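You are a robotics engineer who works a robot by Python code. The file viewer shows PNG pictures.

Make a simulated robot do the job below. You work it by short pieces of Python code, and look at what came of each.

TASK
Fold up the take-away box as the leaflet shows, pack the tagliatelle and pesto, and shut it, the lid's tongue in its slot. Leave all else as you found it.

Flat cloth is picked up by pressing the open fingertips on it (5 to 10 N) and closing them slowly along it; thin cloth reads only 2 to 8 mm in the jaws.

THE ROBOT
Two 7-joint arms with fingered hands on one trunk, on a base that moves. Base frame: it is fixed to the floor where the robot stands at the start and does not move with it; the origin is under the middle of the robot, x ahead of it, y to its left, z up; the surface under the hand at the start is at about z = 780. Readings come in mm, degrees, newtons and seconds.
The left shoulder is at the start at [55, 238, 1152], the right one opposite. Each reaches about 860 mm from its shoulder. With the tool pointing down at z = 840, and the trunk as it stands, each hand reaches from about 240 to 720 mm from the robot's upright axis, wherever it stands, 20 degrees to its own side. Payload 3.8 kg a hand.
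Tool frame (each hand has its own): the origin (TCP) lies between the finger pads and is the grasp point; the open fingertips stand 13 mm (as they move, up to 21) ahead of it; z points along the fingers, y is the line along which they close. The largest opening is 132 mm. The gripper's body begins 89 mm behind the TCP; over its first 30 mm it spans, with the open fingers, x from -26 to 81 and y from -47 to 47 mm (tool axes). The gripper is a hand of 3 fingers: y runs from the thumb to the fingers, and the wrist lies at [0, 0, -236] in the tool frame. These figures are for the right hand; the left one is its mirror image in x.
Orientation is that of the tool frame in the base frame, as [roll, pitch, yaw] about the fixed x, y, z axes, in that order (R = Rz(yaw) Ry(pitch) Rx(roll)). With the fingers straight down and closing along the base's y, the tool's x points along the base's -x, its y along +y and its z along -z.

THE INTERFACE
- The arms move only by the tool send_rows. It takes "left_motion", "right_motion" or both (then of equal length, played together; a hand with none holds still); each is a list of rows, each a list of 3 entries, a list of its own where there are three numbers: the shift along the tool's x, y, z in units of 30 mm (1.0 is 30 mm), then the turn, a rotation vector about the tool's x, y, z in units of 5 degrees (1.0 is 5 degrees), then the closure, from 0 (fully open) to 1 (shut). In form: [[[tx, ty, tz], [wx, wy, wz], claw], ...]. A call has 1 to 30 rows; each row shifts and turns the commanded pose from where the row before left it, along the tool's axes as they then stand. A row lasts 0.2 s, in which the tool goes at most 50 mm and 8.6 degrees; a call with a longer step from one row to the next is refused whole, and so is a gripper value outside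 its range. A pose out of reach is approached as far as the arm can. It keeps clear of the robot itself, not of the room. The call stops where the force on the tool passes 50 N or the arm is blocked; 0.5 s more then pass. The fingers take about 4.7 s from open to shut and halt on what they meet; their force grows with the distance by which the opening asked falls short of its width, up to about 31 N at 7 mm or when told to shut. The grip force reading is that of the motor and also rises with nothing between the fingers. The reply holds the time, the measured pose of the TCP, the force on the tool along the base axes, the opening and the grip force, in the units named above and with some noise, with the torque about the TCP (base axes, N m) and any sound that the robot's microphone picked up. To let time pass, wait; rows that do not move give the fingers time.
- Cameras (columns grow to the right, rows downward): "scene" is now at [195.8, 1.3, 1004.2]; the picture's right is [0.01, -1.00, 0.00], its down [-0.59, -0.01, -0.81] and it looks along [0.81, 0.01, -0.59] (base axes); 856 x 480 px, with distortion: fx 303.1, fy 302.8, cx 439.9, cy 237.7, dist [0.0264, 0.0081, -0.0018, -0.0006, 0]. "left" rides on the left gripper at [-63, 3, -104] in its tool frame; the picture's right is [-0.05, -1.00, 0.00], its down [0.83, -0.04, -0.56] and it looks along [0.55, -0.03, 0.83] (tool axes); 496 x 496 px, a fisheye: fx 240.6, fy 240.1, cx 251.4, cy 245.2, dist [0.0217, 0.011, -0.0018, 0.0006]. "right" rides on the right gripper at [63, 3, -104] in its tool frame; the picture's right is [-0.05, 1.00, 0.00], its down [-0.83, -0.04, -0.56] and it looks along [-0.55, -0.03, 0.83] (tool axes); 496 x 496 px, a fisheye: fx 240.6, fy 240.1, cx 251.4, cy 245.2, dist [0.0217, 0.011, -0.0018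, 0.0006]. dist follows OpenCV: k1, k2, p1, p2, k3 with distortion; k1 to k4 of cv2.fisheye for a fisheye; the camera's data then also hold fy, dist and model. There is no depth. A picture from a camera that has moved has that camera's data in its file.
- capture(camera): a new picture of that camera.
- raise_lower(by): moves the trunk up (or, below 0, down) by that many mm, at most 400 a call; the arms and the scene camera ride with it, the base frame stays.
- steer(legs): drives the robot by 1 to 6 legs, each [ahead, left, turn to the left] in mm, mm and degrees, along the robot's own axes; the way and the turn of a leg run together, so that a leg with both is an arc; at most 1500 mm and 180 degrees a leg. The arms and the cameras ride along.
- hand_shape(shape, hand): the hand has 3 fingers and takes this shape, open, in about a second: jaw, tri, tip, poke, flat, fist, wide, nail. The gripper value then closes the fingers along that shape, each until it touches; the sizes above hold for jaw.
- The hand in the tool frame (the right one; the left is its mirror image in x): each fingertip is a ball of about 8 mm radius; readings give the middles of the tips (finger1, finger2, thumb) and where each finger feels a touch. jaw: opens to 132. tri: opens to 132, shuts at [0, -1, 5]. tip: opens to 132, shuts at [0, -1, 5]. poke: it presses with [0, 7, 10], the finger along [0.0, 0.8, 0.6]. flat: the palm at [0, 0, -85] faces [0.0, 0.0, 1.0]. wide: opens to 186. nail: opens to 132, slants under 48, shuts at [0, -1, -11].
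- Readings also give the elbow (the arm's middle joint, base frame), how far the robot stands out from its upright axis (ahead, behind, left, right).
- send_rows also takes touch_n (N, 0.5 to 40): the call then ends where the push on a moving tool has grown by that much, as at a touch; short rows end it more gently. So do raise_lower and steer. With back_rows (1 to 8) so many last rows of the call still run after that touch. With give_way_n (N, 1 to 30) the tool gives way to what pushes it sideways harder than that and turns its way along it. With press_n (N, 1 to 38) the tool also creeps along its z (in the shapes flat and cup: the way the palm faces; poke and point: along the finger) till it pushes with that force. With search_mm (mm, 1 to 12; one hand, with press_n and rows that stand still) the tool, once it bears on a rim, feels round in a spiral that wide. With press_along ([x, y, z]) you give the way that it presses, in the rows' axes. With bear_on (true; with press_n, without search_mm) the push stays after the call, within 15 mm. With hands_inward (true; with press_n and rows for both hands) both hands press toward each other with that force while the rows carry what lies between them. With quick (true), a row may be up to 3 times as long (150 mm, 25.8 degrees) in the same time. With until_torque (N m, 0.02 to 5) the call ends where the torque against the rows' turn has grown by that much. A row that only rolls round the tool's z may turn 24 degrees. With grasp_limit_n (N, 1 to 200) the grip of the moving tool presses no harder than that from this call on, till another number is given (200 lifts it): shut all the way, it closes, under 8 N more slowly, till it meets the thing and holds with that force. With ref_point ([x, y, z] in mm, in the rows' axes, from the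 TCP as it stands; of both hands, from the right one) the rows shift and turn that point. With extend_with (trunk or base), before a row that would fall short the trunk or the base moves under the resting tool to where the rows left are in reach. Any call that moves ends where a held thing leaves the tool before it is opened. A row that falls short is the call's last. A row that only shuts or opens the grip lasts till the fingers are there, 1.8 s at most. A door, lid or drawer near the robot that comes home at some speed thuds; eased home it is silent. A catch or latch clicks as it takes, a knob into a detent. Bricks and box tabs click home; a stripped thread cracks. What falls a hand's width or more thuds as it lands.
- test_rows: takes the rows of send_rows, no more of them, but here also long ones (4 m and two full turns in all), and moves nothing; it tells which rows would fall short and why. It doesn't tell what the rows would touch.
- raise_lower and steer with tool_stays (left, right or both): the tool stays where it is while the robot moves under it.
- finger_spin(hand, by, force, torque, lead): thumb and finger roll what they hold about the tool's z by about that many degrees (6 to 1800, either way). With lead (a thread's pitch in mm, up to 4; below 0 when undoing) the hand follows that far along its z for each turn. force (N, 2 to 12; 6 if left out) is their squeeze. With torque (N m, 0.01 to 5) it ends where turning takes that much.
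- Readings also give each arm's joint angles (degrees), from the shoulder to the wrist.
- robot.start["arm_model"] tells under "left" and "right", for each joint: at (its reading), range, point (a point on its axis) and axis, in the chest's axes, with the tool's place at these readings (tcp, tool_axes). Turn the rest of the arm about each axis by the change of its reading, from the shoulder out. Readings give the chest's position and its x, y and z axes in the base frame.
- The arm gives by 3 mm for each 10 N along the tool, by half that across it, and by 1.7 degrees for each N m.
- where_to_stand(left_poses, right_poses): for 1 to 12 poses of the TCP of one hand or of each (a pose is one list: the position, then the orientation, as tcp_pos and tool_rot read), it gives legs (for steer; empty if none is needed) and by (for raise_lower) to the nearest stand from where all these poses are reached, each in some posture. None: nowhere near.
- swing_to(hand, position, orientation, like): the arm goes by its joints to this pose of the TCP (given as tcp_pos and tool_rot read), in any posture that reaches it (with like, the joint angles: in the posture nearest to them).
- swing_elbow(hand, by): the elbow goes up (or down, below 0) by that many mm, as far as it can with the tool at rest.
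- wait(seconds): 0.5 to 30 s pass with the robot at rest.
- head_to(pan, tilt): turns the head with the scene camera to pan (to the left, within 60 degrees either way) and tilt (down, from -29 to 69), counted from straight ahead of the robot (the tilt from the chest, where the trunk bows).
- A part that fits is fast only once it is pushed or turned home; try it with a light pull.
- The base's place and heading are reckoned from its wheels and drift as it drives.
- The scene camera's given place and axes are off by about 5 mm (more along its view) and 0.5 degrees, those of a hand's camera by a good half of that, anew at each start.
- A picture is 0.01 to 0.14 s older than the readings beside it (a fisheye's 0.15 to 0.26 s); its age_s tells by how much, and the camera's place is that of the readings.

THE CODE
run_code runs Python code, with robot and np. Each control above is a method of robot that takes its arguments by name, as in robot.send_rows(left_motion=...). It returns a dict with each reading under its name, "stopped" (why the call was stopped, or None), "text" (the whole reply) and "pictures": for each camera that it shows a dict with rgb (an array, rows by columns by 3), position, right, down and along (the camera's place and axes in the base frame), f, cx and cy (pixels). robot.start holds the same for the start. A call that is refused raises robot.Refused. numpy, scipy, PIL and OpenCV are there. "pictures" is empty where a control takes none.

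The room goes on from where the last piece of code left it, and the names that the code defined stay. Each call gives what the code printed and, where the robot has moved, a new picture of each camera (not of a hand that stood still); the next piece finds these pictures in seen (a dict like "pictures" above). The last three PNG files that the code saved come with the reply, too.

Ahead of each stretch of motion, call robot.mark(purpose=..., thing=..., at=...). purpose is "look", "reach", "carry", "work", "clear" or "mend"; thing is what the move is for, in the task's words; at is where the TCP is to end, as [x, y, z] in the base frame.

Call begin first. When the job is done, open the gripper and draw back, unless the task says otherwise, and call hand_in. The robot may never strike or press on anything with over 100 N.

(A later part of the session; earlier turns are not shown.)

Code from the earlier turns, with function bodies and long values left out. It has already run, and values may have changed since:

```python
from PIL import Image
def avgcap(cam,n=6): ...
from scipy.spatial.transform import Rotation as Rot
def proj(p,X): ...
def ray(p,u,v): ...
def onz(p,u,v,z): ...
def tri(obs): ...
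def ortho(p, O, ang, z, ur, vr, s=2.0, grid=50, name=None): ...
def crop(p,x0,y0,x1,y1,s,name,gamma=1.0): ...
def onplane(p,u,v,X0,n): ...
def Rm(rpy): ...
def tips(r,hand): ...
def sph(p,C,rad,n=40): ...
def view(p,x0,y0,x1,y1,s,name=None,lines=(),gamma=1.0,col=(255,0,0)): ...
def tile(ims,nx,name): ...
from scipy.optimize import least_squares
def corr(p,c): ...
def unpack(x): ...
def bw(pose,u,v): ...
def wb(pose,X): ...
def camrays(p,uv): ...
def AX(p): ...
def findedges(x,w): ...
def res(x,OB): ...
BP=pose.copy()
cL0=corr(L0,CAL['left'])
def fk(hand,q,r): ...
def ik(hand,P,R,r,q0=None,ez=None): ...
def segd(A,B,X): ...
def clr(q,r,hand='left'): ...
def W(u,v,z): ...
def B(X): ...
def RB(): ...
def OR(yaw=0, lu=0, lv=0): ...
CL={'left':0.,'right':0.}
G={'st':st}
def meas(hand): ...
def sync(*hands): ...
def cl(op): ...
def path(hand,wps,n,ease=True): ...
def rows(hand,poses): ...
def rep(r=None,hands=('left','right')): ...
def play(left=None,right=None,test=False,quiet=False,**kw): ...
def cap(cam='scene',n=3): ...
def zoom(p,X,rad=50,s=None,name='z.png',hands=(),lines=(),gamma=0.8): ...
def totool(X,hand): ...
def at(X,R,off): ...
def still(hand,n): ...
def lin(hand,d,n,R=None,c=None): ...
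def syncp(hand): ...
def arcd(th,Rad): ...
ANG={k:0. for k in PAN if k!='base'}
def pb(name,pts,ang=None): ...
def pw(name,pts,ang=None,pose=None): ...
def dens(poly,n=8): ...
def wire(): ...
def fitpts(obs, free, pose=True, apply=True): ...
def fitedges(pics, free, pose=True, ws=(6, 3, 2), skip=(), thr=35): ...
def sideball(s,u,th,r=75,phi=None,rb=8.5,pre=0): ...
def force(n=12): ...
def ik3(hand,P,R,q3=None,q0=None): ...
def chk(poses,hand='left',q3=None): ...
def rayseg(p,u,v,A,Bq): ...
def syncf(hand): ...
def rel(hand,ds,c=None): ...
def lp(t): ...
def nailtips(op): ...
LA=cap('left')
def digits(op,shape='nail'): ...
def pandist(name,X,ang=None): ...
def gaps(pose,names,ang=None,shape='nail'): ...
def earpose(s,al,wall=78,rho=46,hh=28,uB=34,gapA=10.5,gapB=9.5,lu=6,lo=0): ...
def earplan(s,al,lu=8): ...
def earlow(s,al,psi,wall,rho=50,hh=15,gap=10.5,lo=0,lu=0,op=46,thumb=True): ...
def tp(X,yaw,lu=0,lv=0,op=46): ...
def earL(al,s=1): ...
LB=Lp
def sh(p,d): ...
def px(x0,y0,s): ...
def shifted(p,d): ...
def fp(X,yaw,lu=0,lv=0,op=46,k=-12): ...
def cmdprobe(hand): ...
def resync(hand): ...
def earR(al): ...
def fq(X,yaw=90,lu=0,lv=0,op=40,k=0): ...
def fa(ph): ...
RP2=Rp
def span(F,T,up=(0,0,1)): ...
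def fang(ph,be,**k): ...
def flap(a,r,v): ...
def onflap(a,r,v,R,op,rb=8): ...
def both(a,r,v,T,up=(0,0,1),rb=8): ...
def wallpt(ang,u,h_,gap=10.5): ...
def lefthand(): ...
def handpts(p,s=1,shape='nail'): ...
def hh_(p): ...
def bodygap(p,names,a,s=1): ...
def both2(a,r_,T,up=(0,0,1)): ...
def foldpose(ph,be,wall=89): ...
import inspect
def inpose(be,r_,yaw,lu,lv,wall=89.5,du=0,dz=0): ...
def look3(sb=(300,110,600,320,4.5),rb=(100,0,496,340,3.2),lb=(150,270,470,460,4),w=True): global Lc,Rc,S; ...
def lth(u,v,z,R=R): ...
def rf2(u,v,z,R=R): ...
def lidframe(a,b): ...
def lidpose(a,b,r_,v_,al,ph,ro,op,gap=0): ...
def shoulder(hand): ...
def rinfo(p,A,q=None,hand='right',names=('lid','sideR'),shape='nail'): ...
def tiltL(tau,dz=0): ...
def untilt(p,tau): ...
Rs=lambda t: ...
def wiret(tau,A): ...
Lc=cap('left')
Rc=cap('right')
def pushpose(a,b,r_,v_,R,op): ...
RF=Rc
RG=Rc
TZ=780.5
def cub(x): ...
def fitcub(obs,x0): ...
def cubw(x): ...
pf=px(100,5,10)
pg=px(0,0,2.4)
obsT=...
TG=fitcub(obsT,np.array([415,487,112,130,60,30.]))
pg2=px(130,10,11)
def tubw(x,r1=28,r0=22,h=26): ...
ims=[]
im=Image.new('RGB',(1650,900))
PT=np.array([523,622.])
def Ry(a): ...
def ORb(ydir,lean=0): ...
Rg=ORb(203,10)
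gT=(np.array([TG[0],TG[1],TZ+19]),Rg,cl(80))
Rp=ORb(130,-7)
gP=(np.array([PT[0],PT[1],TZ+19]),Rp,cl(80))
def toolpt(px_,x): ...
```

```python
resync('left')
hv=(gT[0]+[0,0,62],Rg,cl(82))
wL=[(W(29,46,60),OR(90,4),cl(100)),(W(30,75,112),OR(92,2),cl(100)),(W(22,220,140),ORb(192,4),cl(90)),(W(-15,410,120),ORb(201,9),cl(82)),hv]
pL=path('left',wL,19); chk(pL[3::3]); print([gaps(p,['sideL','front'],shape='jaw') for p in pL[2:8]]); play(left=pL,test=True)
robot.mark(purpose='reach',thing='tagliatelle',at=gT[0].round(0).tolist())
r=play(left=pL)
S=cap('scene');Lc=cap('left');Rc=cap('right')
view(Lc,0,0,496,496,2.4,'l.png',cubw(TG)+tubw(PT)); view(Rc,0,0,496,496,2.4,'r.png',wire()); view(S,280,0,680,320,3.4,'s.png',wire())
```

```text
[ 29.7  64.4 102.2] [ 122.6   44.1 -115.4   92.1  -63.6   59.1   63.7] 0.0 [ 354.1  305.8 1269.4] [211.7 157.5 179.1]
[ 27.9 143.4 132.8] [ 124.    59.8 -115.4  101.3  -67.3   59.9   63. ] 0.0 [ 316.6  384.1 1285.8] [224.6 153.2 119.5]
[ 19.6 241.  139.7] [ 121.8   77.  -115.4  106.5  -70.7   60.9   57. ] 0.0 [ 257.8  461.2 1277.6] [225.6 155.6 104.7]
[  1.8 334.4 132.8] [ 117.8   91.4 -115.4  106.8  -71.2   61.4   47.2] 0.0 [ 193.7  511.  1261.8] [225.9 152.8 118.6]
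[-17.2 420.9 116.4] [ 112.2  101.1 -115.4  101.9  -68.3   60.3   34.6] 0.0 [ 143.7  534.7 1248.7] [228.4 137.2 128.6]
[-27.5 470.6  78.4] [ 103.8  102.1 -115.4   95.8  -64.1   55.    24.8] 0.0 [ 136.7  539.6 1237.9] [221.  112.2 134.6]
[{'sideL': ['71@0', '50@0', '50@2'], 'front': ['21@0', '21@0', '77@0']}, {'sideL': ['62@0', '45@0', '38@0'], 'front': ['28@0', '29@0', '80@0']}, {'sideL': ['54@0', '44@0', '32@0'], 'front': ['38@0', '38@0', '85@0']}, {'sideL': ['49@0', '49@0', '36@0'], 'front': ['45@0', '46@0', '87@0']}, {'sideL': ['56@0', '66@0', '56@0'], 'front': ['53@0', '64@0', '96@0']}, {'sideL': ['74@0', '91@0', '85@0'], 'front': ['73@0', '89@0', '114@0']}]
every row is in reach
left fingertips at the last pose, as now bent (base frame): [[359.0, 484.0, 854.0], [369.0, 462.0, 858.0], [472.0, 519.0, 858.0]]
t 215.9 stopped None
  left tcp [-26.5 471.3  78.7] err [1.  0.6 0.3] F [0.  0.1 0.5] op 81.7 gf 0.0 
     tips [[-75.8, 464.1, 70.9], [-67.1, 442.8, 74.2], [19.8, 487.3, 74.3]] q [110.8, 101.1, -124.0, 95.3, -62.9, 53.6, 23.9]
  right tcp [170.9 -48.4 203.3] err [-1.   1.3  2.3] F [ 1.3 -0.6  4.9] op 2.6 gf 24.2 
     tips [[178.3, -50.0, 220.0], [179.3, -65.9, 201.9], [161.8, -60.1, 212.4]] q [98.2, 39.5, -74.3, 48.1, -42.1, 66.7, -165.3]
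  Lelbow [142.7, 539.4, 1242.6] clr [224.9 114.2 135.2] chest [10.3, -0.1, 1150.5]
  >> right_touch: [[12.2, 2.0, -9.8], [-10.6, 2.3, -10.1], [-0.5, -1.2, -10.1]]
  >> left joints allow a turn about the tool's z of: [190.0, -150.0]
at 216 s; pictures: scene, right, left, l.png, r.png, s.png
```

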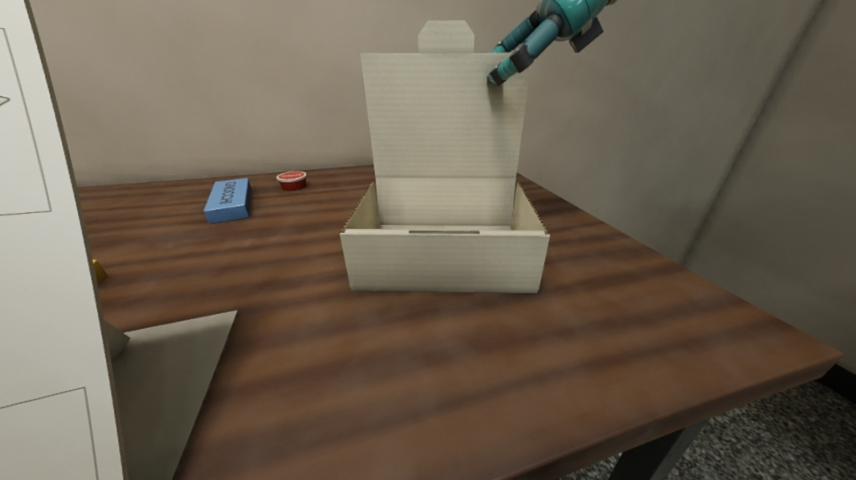

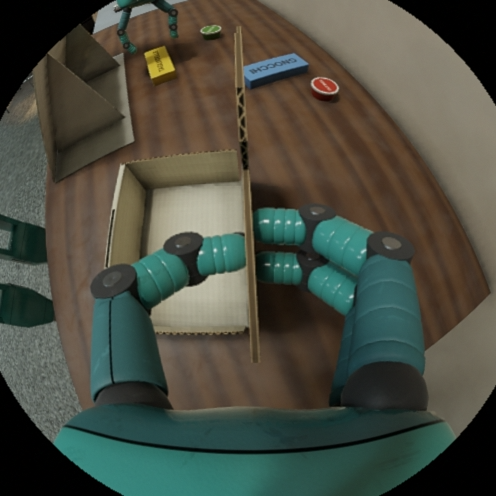

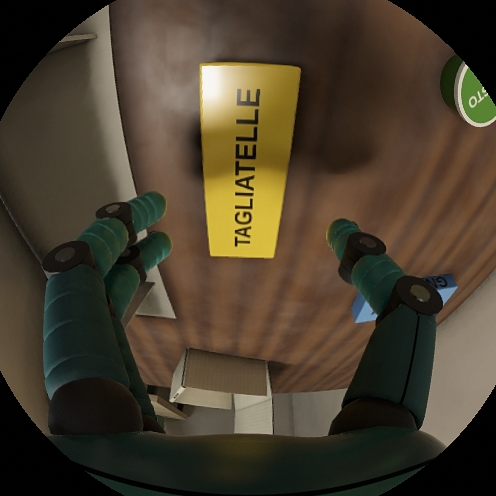

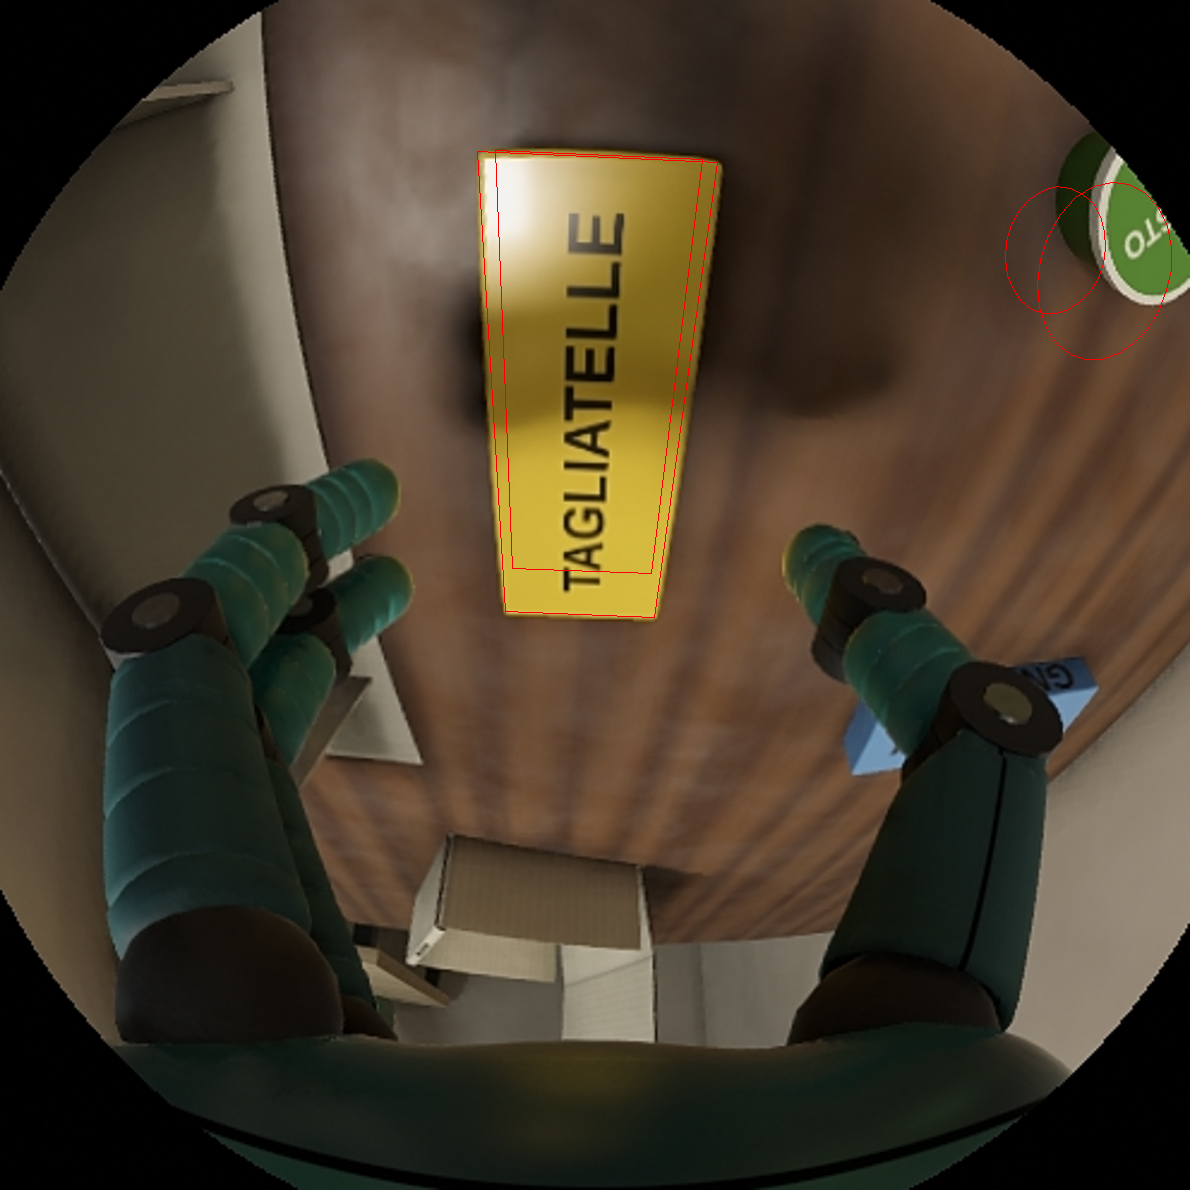

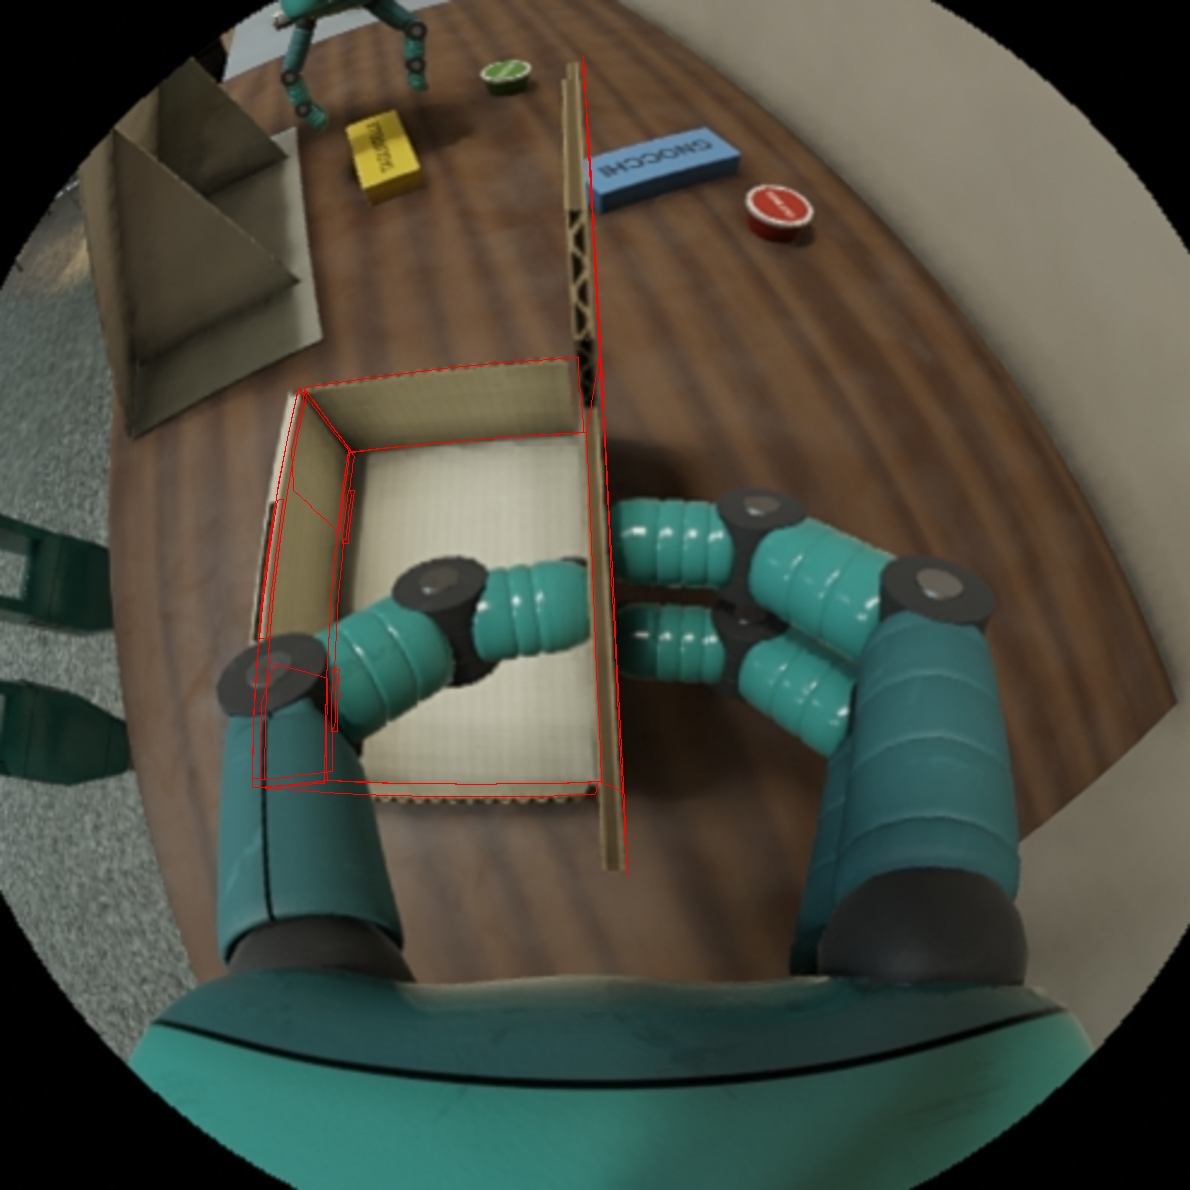

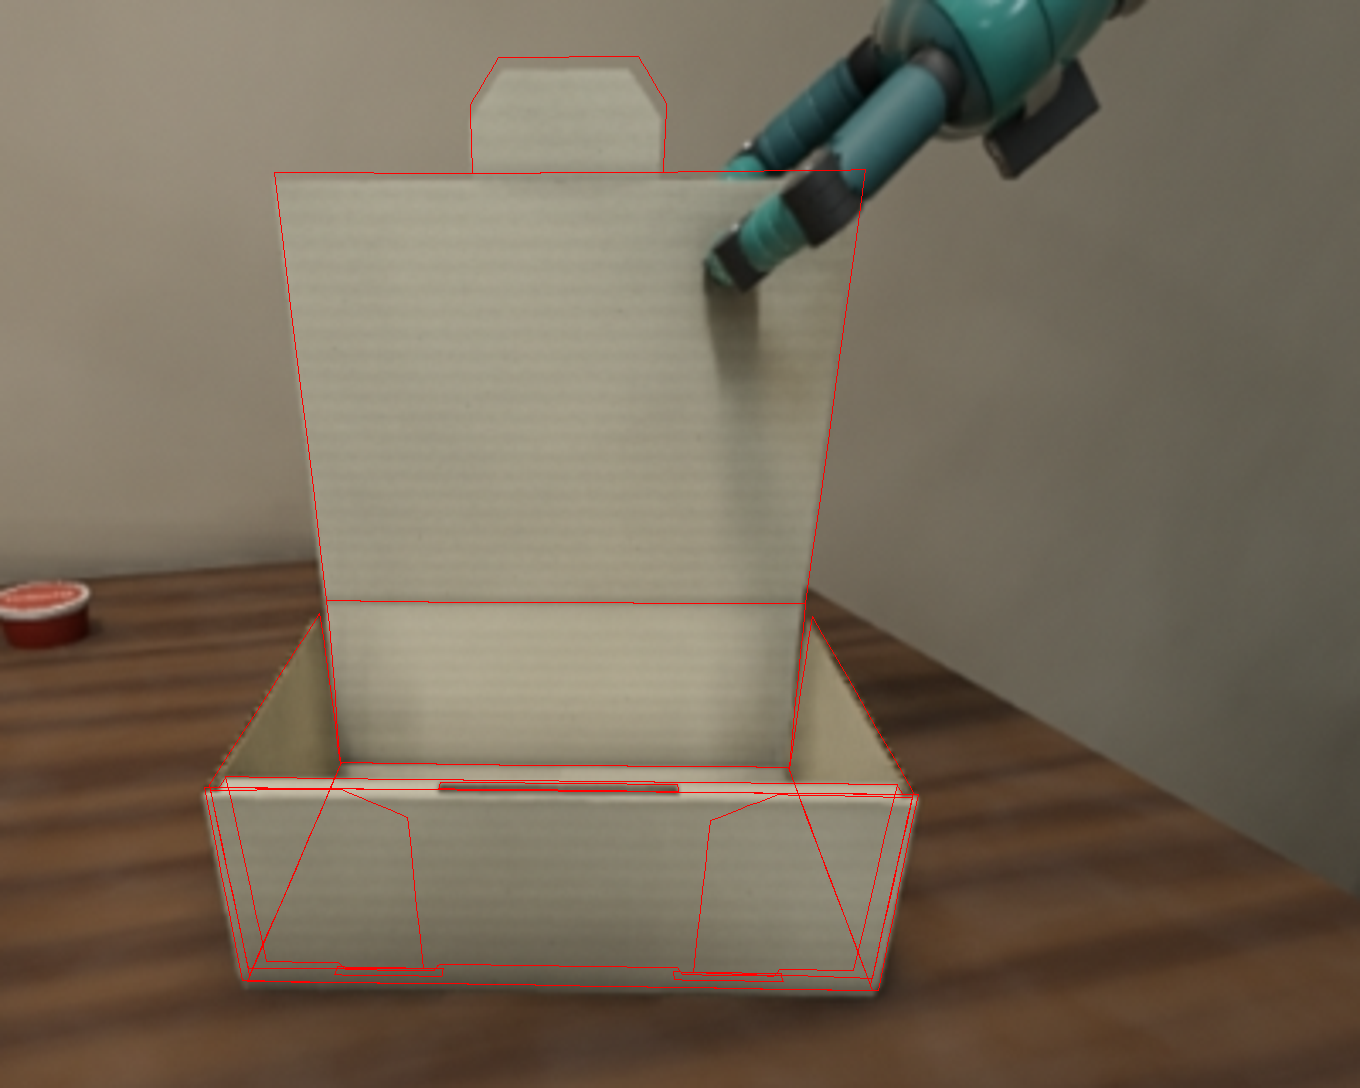

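```python
LT=Lc
g=(np.array([TG[0],TG[1],TZ+18.5]),Rg,cl(72))
pL=path('left',[g],6)+[(g[0],Rg,cl(o)) for o in (66,60,54,48,44,44)]
r=play(left=pL,grasp_limit_n=14)
Lc=cap('left'); view(Lc,0,0,496,496,2.4,'l.png',cubw(TG))
```

```text
t 219.2 stopped None
  left tcp [-27.6 471.5  16.5] err [-0.1  0.9  0.6] F [ 0.1  1.2 -0.3] op 51.7 gf 14.4 
     tips [[-63.7, 470.7, 10.1], [-56.1, 447.3, 13.8], [4.0, 482.3, 12.7]] q [99.4, 95.5, -121.6, 92.3, -60.3, 44.2, 21.4]
  right tcp [171.1 -48.2 203.2] err [-0.8  1.5  2.2] F [ 1.2 -1.7  5.3] op 2.7 gf 24.0 
     tips [[178.5, -49.8, 219.9], [179.6, -65.7, 201.8], [162.0, -60.0, 212.3]] q [98.5, 39.8, -74.2, 48.6, -42.2, 66.5, -165.0]
  Lelbow [170.8, 529.8, 1224.2] clr [194.7  82.1 136.9] chest [12.2, 0.1, 1150.0]
  >> left_mean force: [-0.15, -0.3, 0.08]
  >> left_touch: [[-12.0, 28.6, 4.7], [12.3, 29.1, 4.9], [0.1, -27.0, 4.2]]
  >> right_mean force: [0.72, -0.94, 4.74]
  >> right_touch: [[12.6, 1.9, -9.5], [-10.8, 1.4, -9.6], [-0.1, -1.3, -9.1]]
  >> left joints allow a turn about the tool's z of: [190.0, -160.0]
at 219 s; pictures: scene, left, l.png
```

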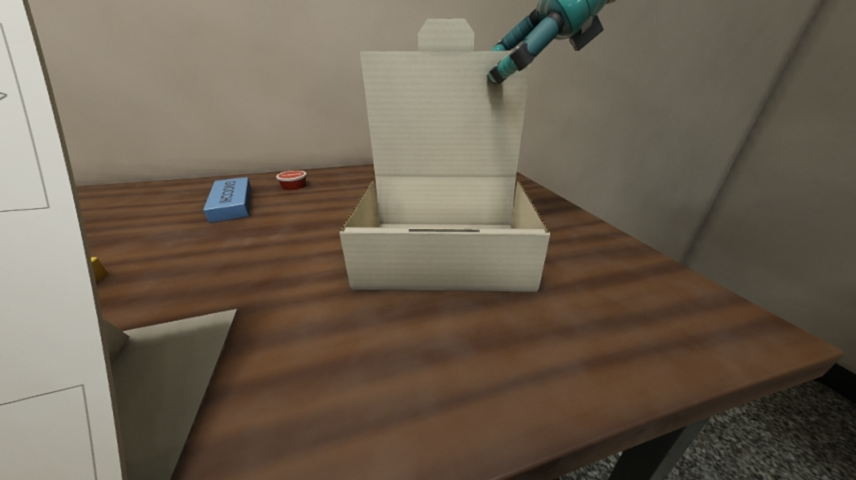

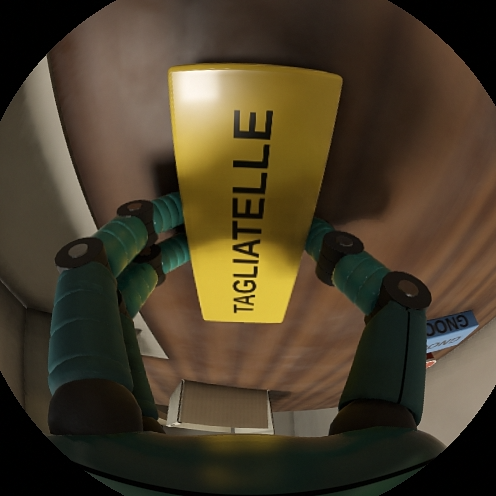

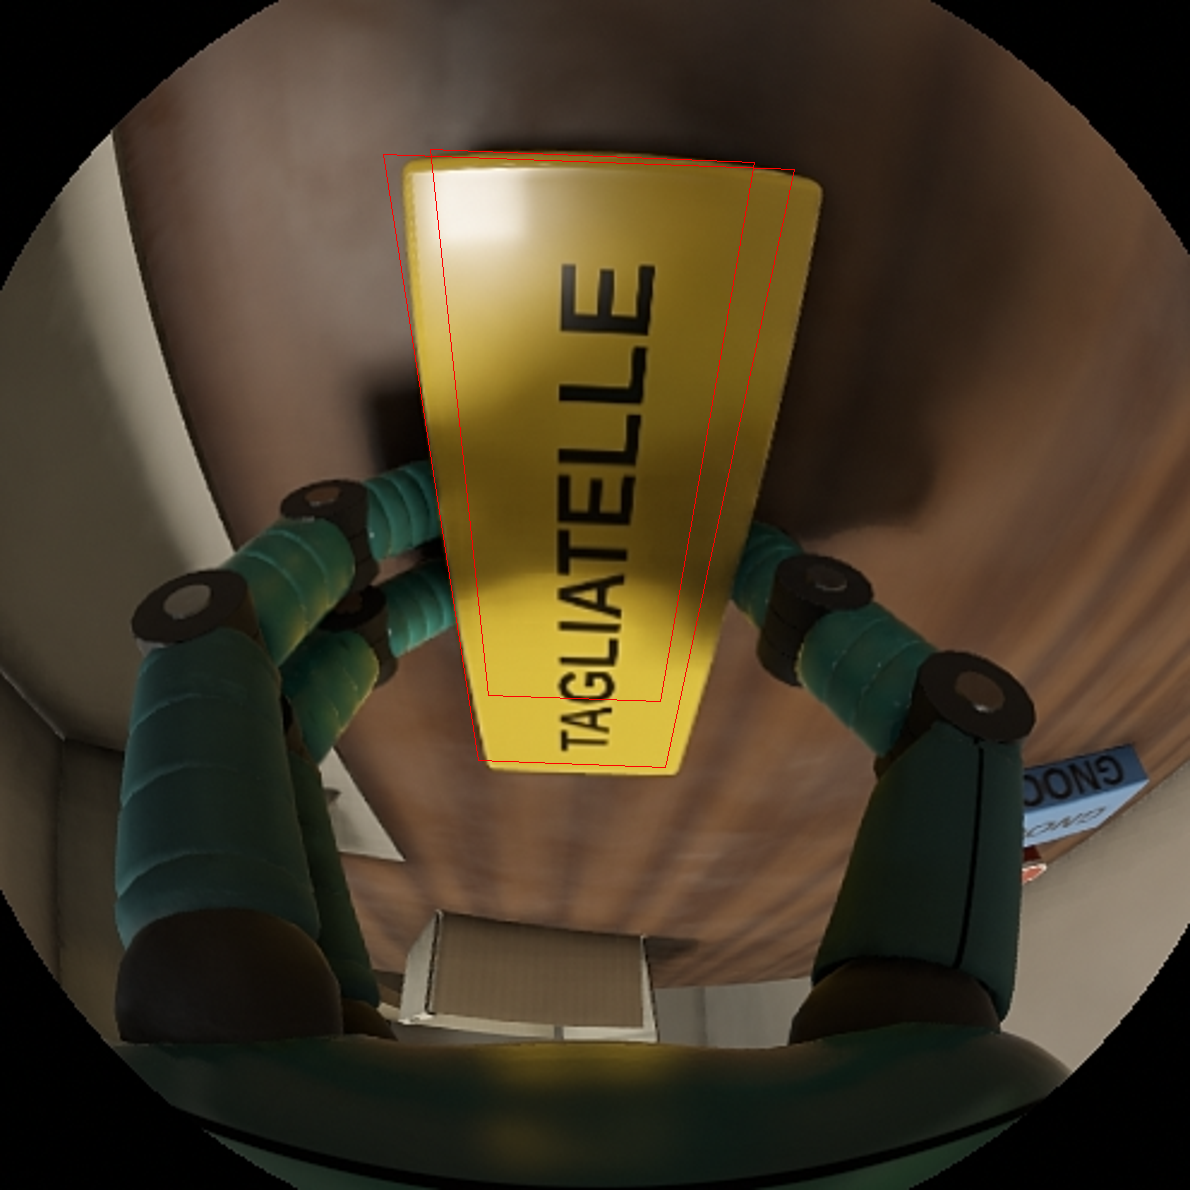

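```python
Rd=OR(75)@Ry(10); c=CL['left']
dT=(W(96,-14,18.5),Rd,c)
wL=[(W(-22,465,80),Rg,c),(W(10,380,122),ORb(198,9),c),(W(55,190,135),ORb(184,7),c),(W(86,30,122),OR(77)@Ry(10),c),(W(92,-10,104),Rd,c)]
pL=path('left',wL,19)
RX,Rr=handpts((*meas('right'),cl(3)))
def pk(p): return B(np.array([p[0]+p[1]@(Rg.T@(cub(TG)(i,j,0)-g[0])) for i in(-1,1) for j in(-1,1)]))
for p in pL[11:]+[(W(94,-12,z),Rd,c) for z in (85,65,45)]+[dT]:
    X,r_=handpts(p,-1,'jaw'); k=pk(p)
    print(B(p[0]).round(0),'pk u %.0f..%.0f v %.0f..%.0f z %.0f'%(k[:,0].min(),k[:,0].max(),k[:,1].min(),k[:,1].max(),k[:,2].min()),gaps(p,['lid','back','inner'],shape='jaw'),bodygap(p,['lid','tongue','sideL'],ANG,-1),'hands %.0f'%(np.linalg.norm(X[:,None]-RX[None],axis=2)-r_[:,None]-Rr[None]).min())
chk(pL[2::4]); play(left=pL+path('left',[dT],1)[:0],test=True)
robot.mark(purpose='carry',thing='tagliatelle',at=dT[0].round(0).tolist())
r=play(left=pL)
look3(sb=(280,0,680,320,3.4),rb=(60,60,360,400,3.4),lb=(0,0,496,496,2.4))
```

```text
[ 57. 183. 135.] pk u 29..84 v 109..259 z 113 {'lid': ['150@15', '162@0', '91@8'], 'back': ['161@0', '170@0', '118@0'], 'inner': ['80@0', '97@0', '114@0']} [102, 150, 163] hands 213
[ 63. 150. 134.] pk u 33..94 v 75..227 z 113 {'lid': ['132@15', '140@15', '60@8'], 'back': ['146@0', '150@0', '95@0'], 'inner': ['61@0', '73@0', '100@0']} [75, 124, 150] hands 182
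[ 70. 117. 132.] pk u 36..105 v 40..194 z 112 {'lid': ['118@15', '121@15', '37@8'], 'back': ['136@0', '135@0', '80@0'], 'inner': ['52@0', '56@0', '96@0']} [54, 96, 140] hands 150
[ 76.  84. 129.] pk u 39..114 v 6..162 z 109 {'lid': ['111@15', '108@15', '29@8'], 'back': ['129@0', '125@0', '73@0'], 'inner': ['53@0', '52@0', '99@0']} [43, 67, 136] hands 119
[ 82.  51. 125.] pk u 41..124 v -27..130 z 106 {'lid': ['105@15', '100@15', '23@8'], 'back': ['123@0', '117@0', '66@0'], 'inner': ['53@0', '54@0', '103@0']} [36, 44, 130] hands 90
[ 88.  20. 119.] pk u 43..132 v -59..99 z 101 {'lid': ['99@15', '94@15', '18@8'], 'back': ['116@0', '110@0', '59@0'], 'inner': ['53@0', '54@0', '105@0']} [31, 31, 121] hands 61
[ 91.  -0. 109.] pk u 45..136 v -80..79 z 91 {'lid': ['96@15', '90@15', '16@8'], 'back': ['111@0', '104@0', '51@0'], 'inner': ['49@0', '52@0', '105@0']} [28, 30, 114] hands 41
[ 92. -10. 104.] pk u 46..138 v -90..70 z 86 {'lid': ['95@15', '89@15', '14@8'], 'back': ['108@0', '101@0', '48@0'], 'inner': ['48@0', '52@0', '105@0']} [26, 31, 111] hands 32
[ 94. -12.  85.] pk u 48..140 v -92..68 z 66 {'lid': ['93@15', '87@15', '13@8'], 'back': ['103@0', '97@0', '38@3'], 'inner': ['42@2', '47@4', '105@0']} [25, 33, 94] hands 32
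[ 94. -12.  65.] pk u 48..140 v -92..68 z 46 {'lid': ['93@15', '87@15', '13@8'], 'back': ['101@0', '94@0', '27@6'], 'inner': ['34@5', '37@6', '105@0']} [25, 23, 76] hands 39
[ 94. -12.  45.] pk u 48..140 v -92..68 z 26 {'lid': ['94@15', '88@15', '14@8'], 'back': ['98@0', '92@0', '17@8'], 'inner': ['25@8', '29@8', '105@0']} [25, 18, 58] hands 42
[ 96. -14.  18.] pk u 50..142 v -94..66 z 0 {'lid': ['92@15', '86@15', '15@8'], 'back': ['93@0', '87@0', '10@8'], 'inner': ['23@8', '29@8', '107@0']} [18, 16, 39] hands 44
[-21.7 464.6  81.4] [ 110.   101.  -121.6   95.8  -63.5   54.5   25.3] 0.0 [ 144.   536.9 1242.5] [222.4 117.5 138.2]
[ 19.4 346.9 126.1] [ 120.5   89.3 -121.6  101.2  -65.7   58.4   38.3] 0.0 [ 203.8  505.  1265.9] [226.9 158.7 140.6]
[ 49.6 215.7 134.7] [ 124.8   69.6 -121.6   98.8  -61.6   55.8   44. ] 0.0 [ 284.9  430.2 1286.6] [228.3 168.6 128.4]
[ 76.5  83.7 129.2] [ 125.8   48.2 -121.6   85.8  -49.8   53.4   36.5] 0.0 [ 343.9  325.1 1285.8] [223.8 177.1 184.5]
[ 92. -10. 104.] [ 123.1   31.5 -121.6   69.8  -41.4   54.3   28.8] 0.0 [ 368.3  238.8 1254.8] [203.4 179.6 255.1]
every row is in reach
left fingertips at the last pose, as now bent (base frame): [[530.0, 40.0, 880.0], [525.0, 17.0, 884.0], [594.0, 14.0, 883.0]]
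t 223.6 stopped None
  left tcp [ 92.  -10.2 104.4] err [ 0.  -0.2  0.4] F [ 0.2  1.6 -1.2] op 51.5 gf 14.1 
     tips [[61.9, 9.8, 98.0], [54.8, -13.7, 101.8], [124.0, -19.4, 100.6]] q [112.7, 35.2, -101.6, 69.4, -61.8, 64.3, 37.2]
  right tcp [171.  -48.1 203.2] err [-0.9  1.6  2.2] F [ 0.8 -0.6  5.1] op 2.7 gf 24.1 
     tips [[177.5, -50.0, 221.6], [179.5, -65.6, 201.8], [161.9, -59.8, 212.3]] q [98.5, 39.7, -74.2, 48.5, -42.1, 66.6, -165.1]
  Lelbow [374.2, 270.7, 1210.0] clr [163.  150.1 256.9] chest [12.0, 0.2, 1150.4]
  >> left_touch: [[-11.9, 28.2, 5.0], [11.9, 28.6, 4.6], [0.5, -27.3, 3.6]]
  >> right_touch: [[11.2, 1.7, -9.2], [-12.0, 1.4, -9.9], [0.0, -1.0, -8.7]]
  >> left joints allow a turn about the tool's z of: [210.0, -160.0]
at 224 s; pictures: scene, left, s.png, r.png, l.png
```

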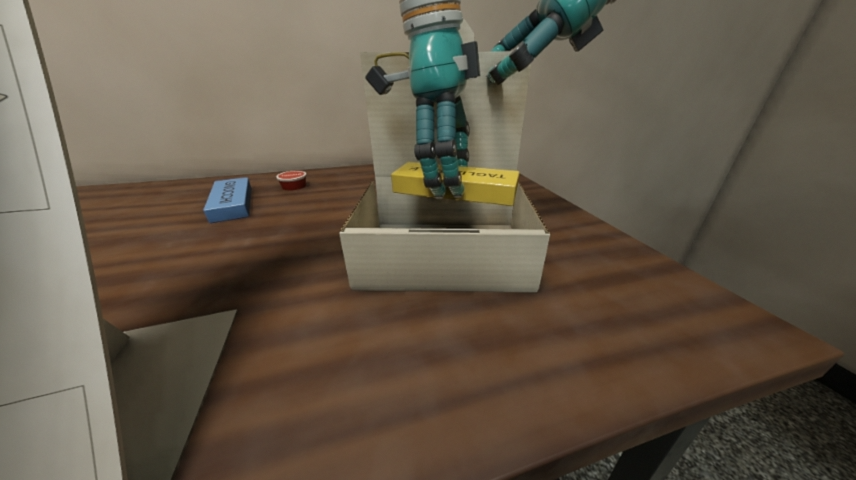

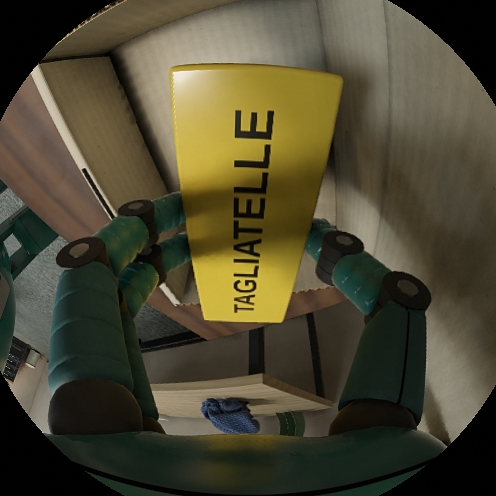

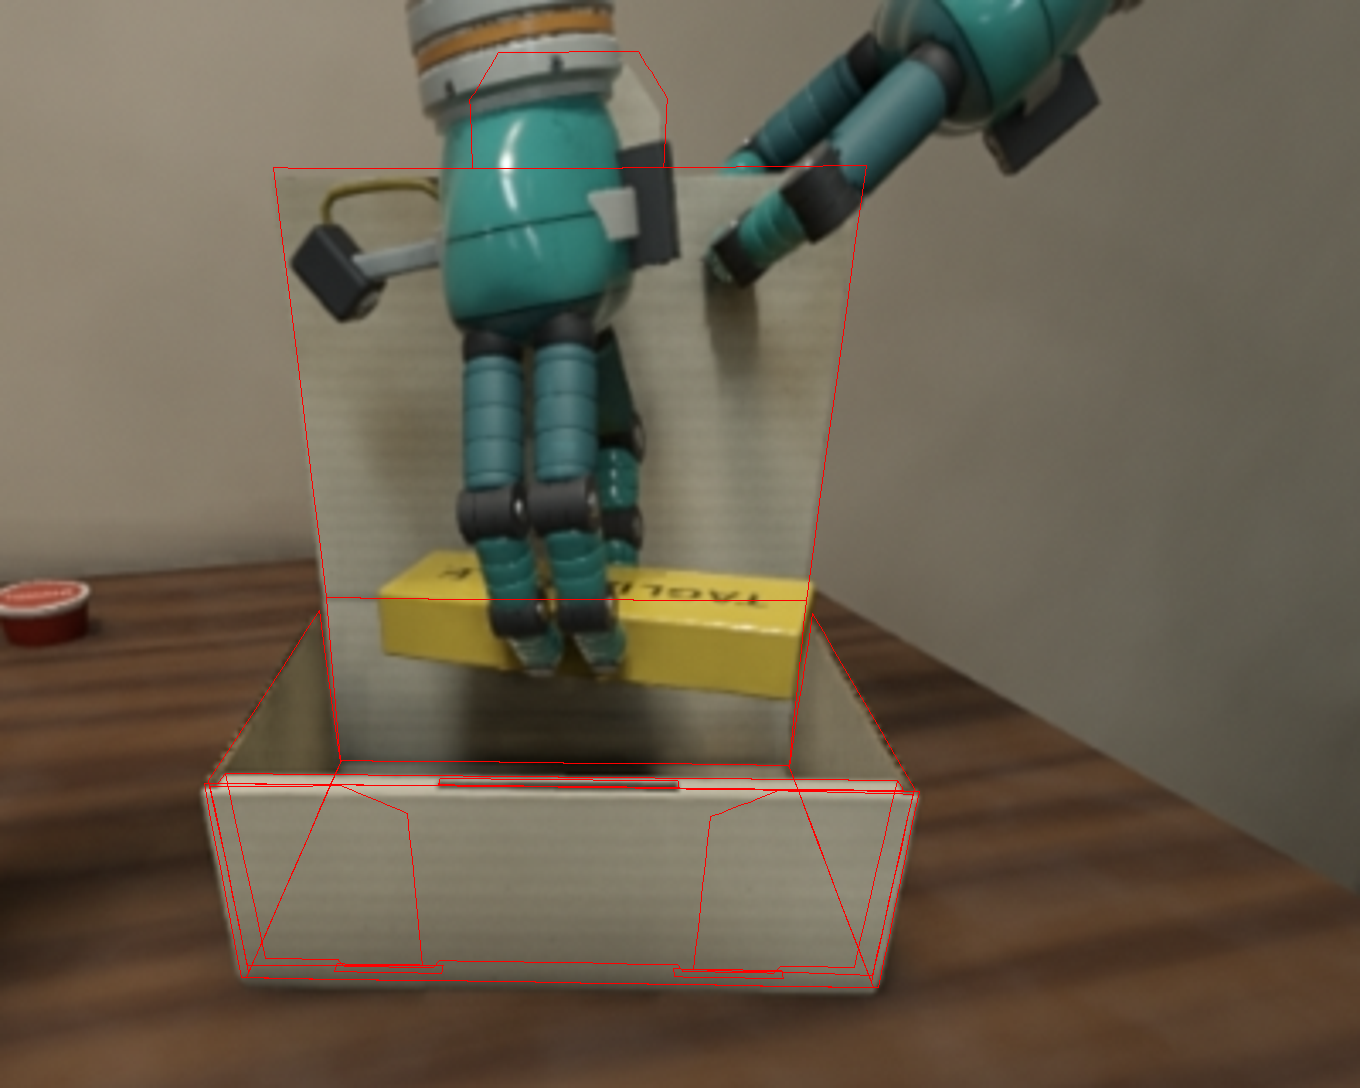

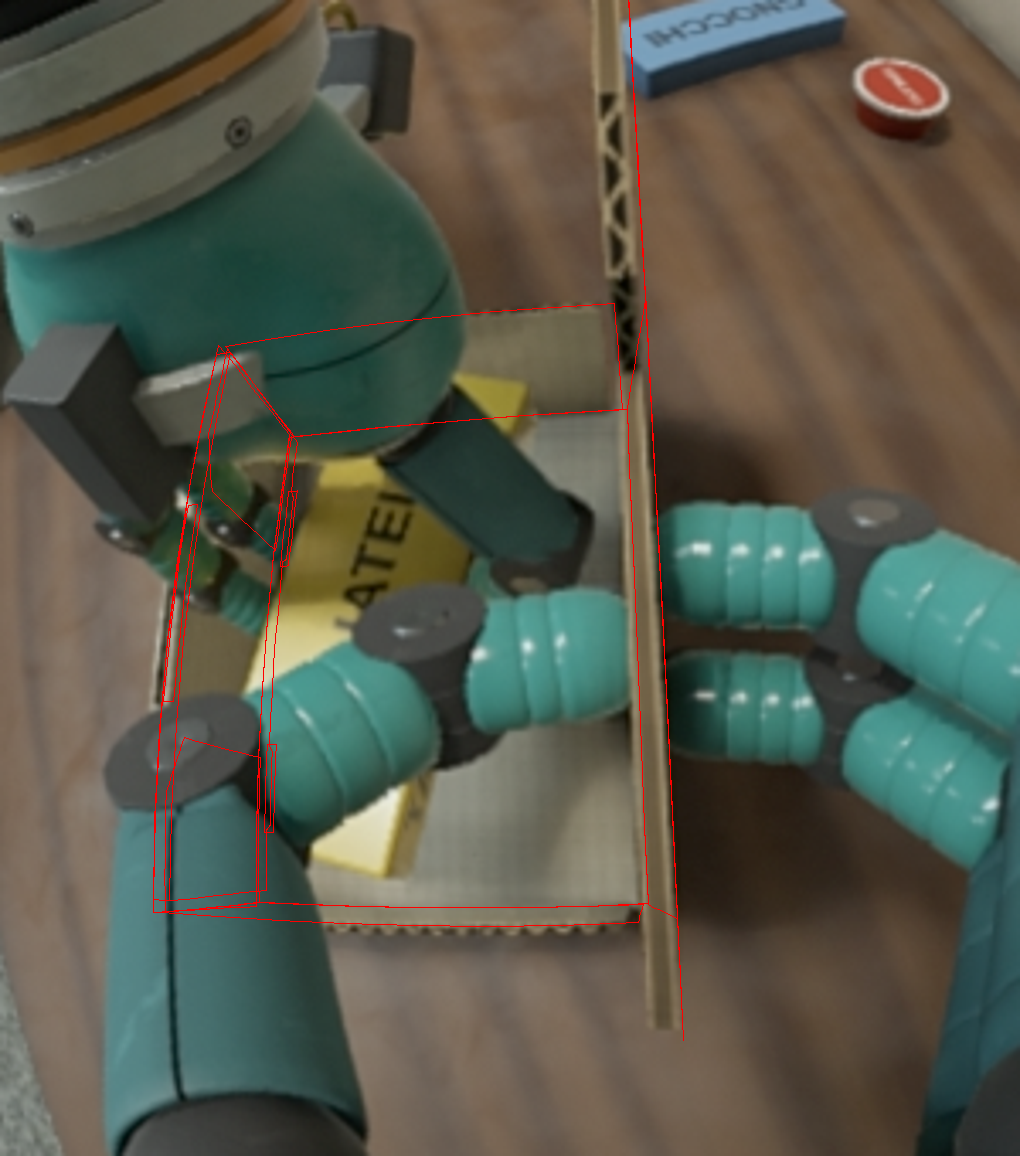

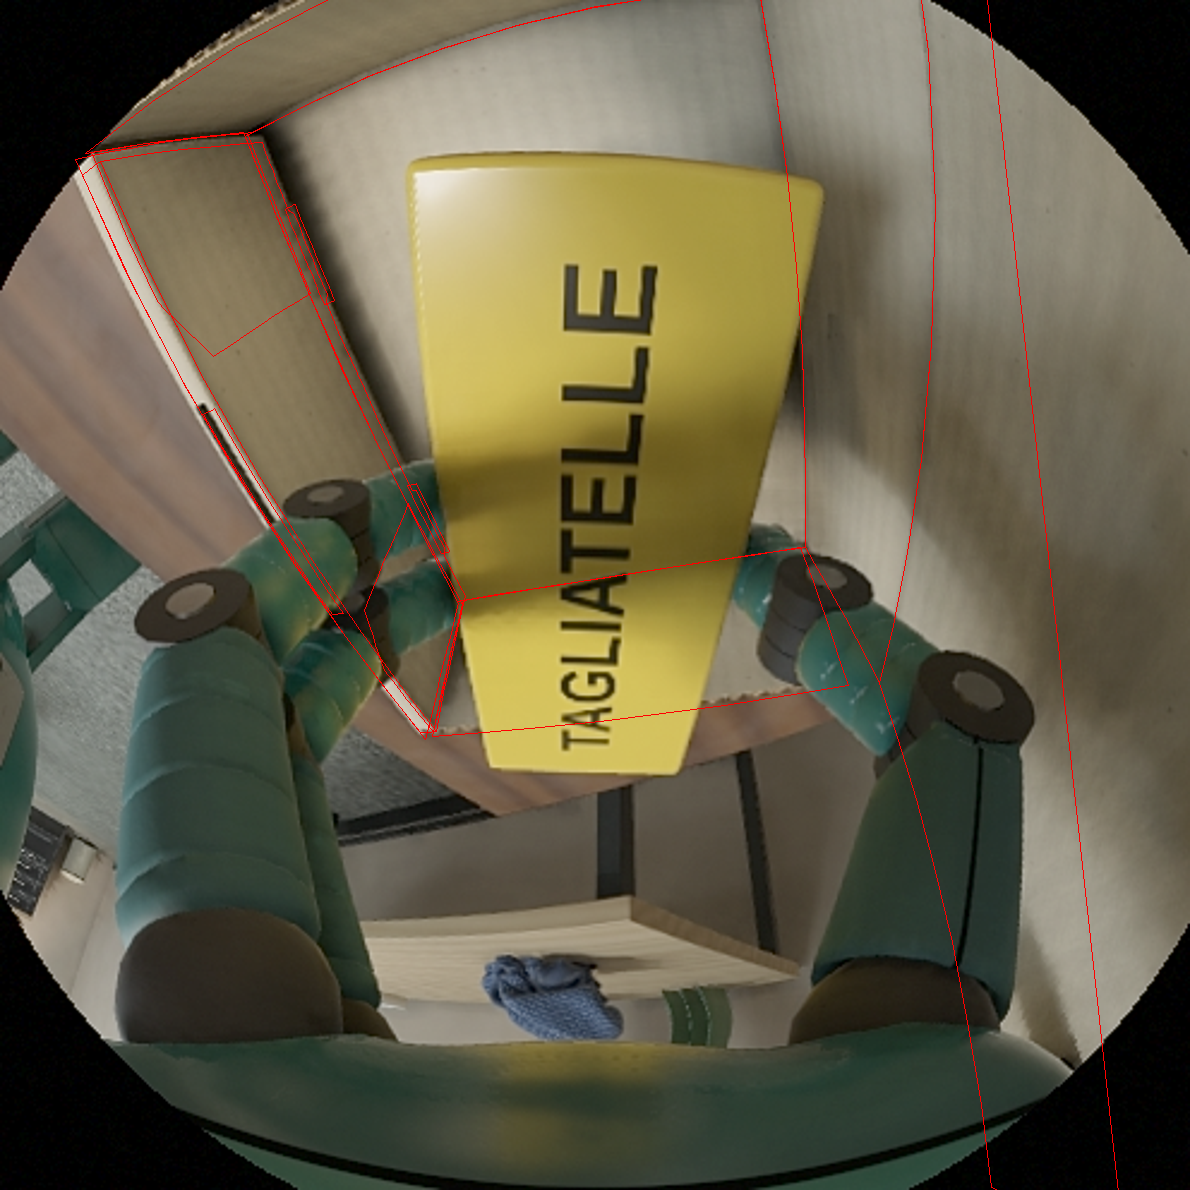

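```python
dT=(W(97,-15,18.2),Rd,c)
for q3 in (-102,-90,-80): chk([dT],q3=q3)
pl_=px(0,0,2.4)
pts=np.array([onz(LT,*pl_(*q),TZ+26)[:2] for q in [(1116,152),(1097,200),(1103,255),(1125,292),(1155,304),(1187,288)]])
s=least_squares(lambda x:np.r_[np.linalg.norm(pts-x[:2],axis=1)-x[2],0.2*(x[2]-29)],[530,640,29]); print(s.x.round(1),s.fun.round(1)); PT=s.x[:2]
```

```text
[ 97.  -15.   18.2] [ 103.9   29.4 -102.    62.1  -66.    59.1   34.9] 0.0 [ 380.2  252.6 1152. ] [107.7  92.9 256.7]
[ 97.  -15.   18.2] [ 97.9  30.  -90.   62.2 -77.3  65.5  37.3] 0.0 [ 377.4  264.1 1124.9] [ 81.1  71.5 256.7]
[ 97.  -15.   18.2] [ 93.   29.6 -80.   62.2 -86.1  71.   38.2] 0.0 [ 373.5  269.3 1101.2] [ 57.5  52.9 256.7]
[526.6 650.7  28.6] [-0.3  0.7 -0.4 -0.3  0.4 -0.1 -0.1]
at 224 s; pictures: none, as the robot has not moved
```

```python
G['st']=robot.swing_elbow(hand='left',by=45); resync('left'); rep(hands=('left',))
r=play(left=path('left',[sh(dT,[0,0,5])],7)+[sh(dT,[0,0,2]),dT,dT])
print(r['left_mean force'] if 'left_mean force' in r else '')
```

```text
t 224.7 stopped None
  left tcp [ 92.3 -10.2 104.5] err [-0.7  0.5  1. ] F [ 0.2 -0.3 -1. ] op 51.5 gf 13.8 
     tips [[62.2, 9.8, 98.1], [55.1, -13.8, 101.9], [124.3, -19.4, 100.7]] q [124.1, 30.6, -123.5, 69.3, -39.0, 53.9, 27.5]
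  Lelbow [366.0, 232.1, 1258.1] clr [206.2 182.5 256.8] chest [12.4, -0.1, 1149.5]
  >> left_touch: [[-11.7, 27.9, 4.8], [11.8, 28.7, 4.9], [0.3, -27.9, 4.1]]
  >> right_touch: [[11.0, 1.8, -9.2], [-12.2, 1.8, -10.1], [-0.4, -0.8, -9.3]]
t 226.8 stopped None
  left tcp [ 95.6 -15.2  18.5] err [-1.4 -0.2  0.3] F [-0.5 -0.9  1.7] op 51.5 gf 14.2 
     tips [[65.4, 4.8, 12.0], [58.3, -18.7, 15.8], [127.6, -24.4, 14.7]] q [114.4, 25.0, -123.8, 62.2, -41.7, 49.2, 25.9]
  right tcp [170.9 -48.  203.2] err [-1.   1.7  2.2] F [ 0.2 -0.5  4.2] op 2.6 gf 23.8 
     tips [[177.4, -49.9, 221.6], [179.4, -65.5, 201.8], [161.8, -59.8, 212.3]] q [98.6, 39.8, -74.2, 48.7, -42.2, 66.5, -164.9]
  Lelbow [377.0, 218.6, 1192.8] clr [149.9 129.2 256.8] chest [12.3, 0.2, 1149.7]
  >> left_touch: [[-12.1, 28.1, 4.6], [11.9, 28.5, 5.3], [0.1, -28.0, 4.6]]
  >> right_touch: [[10.8, 1.5, -9.3], [-12.3, 2.3, -9.4], [0.9, -0.9, -8.9]]
  >> left joints allow a turn about the tool's z of: [210.0, -160.0]
at 227 s; pictures: scene, left
```

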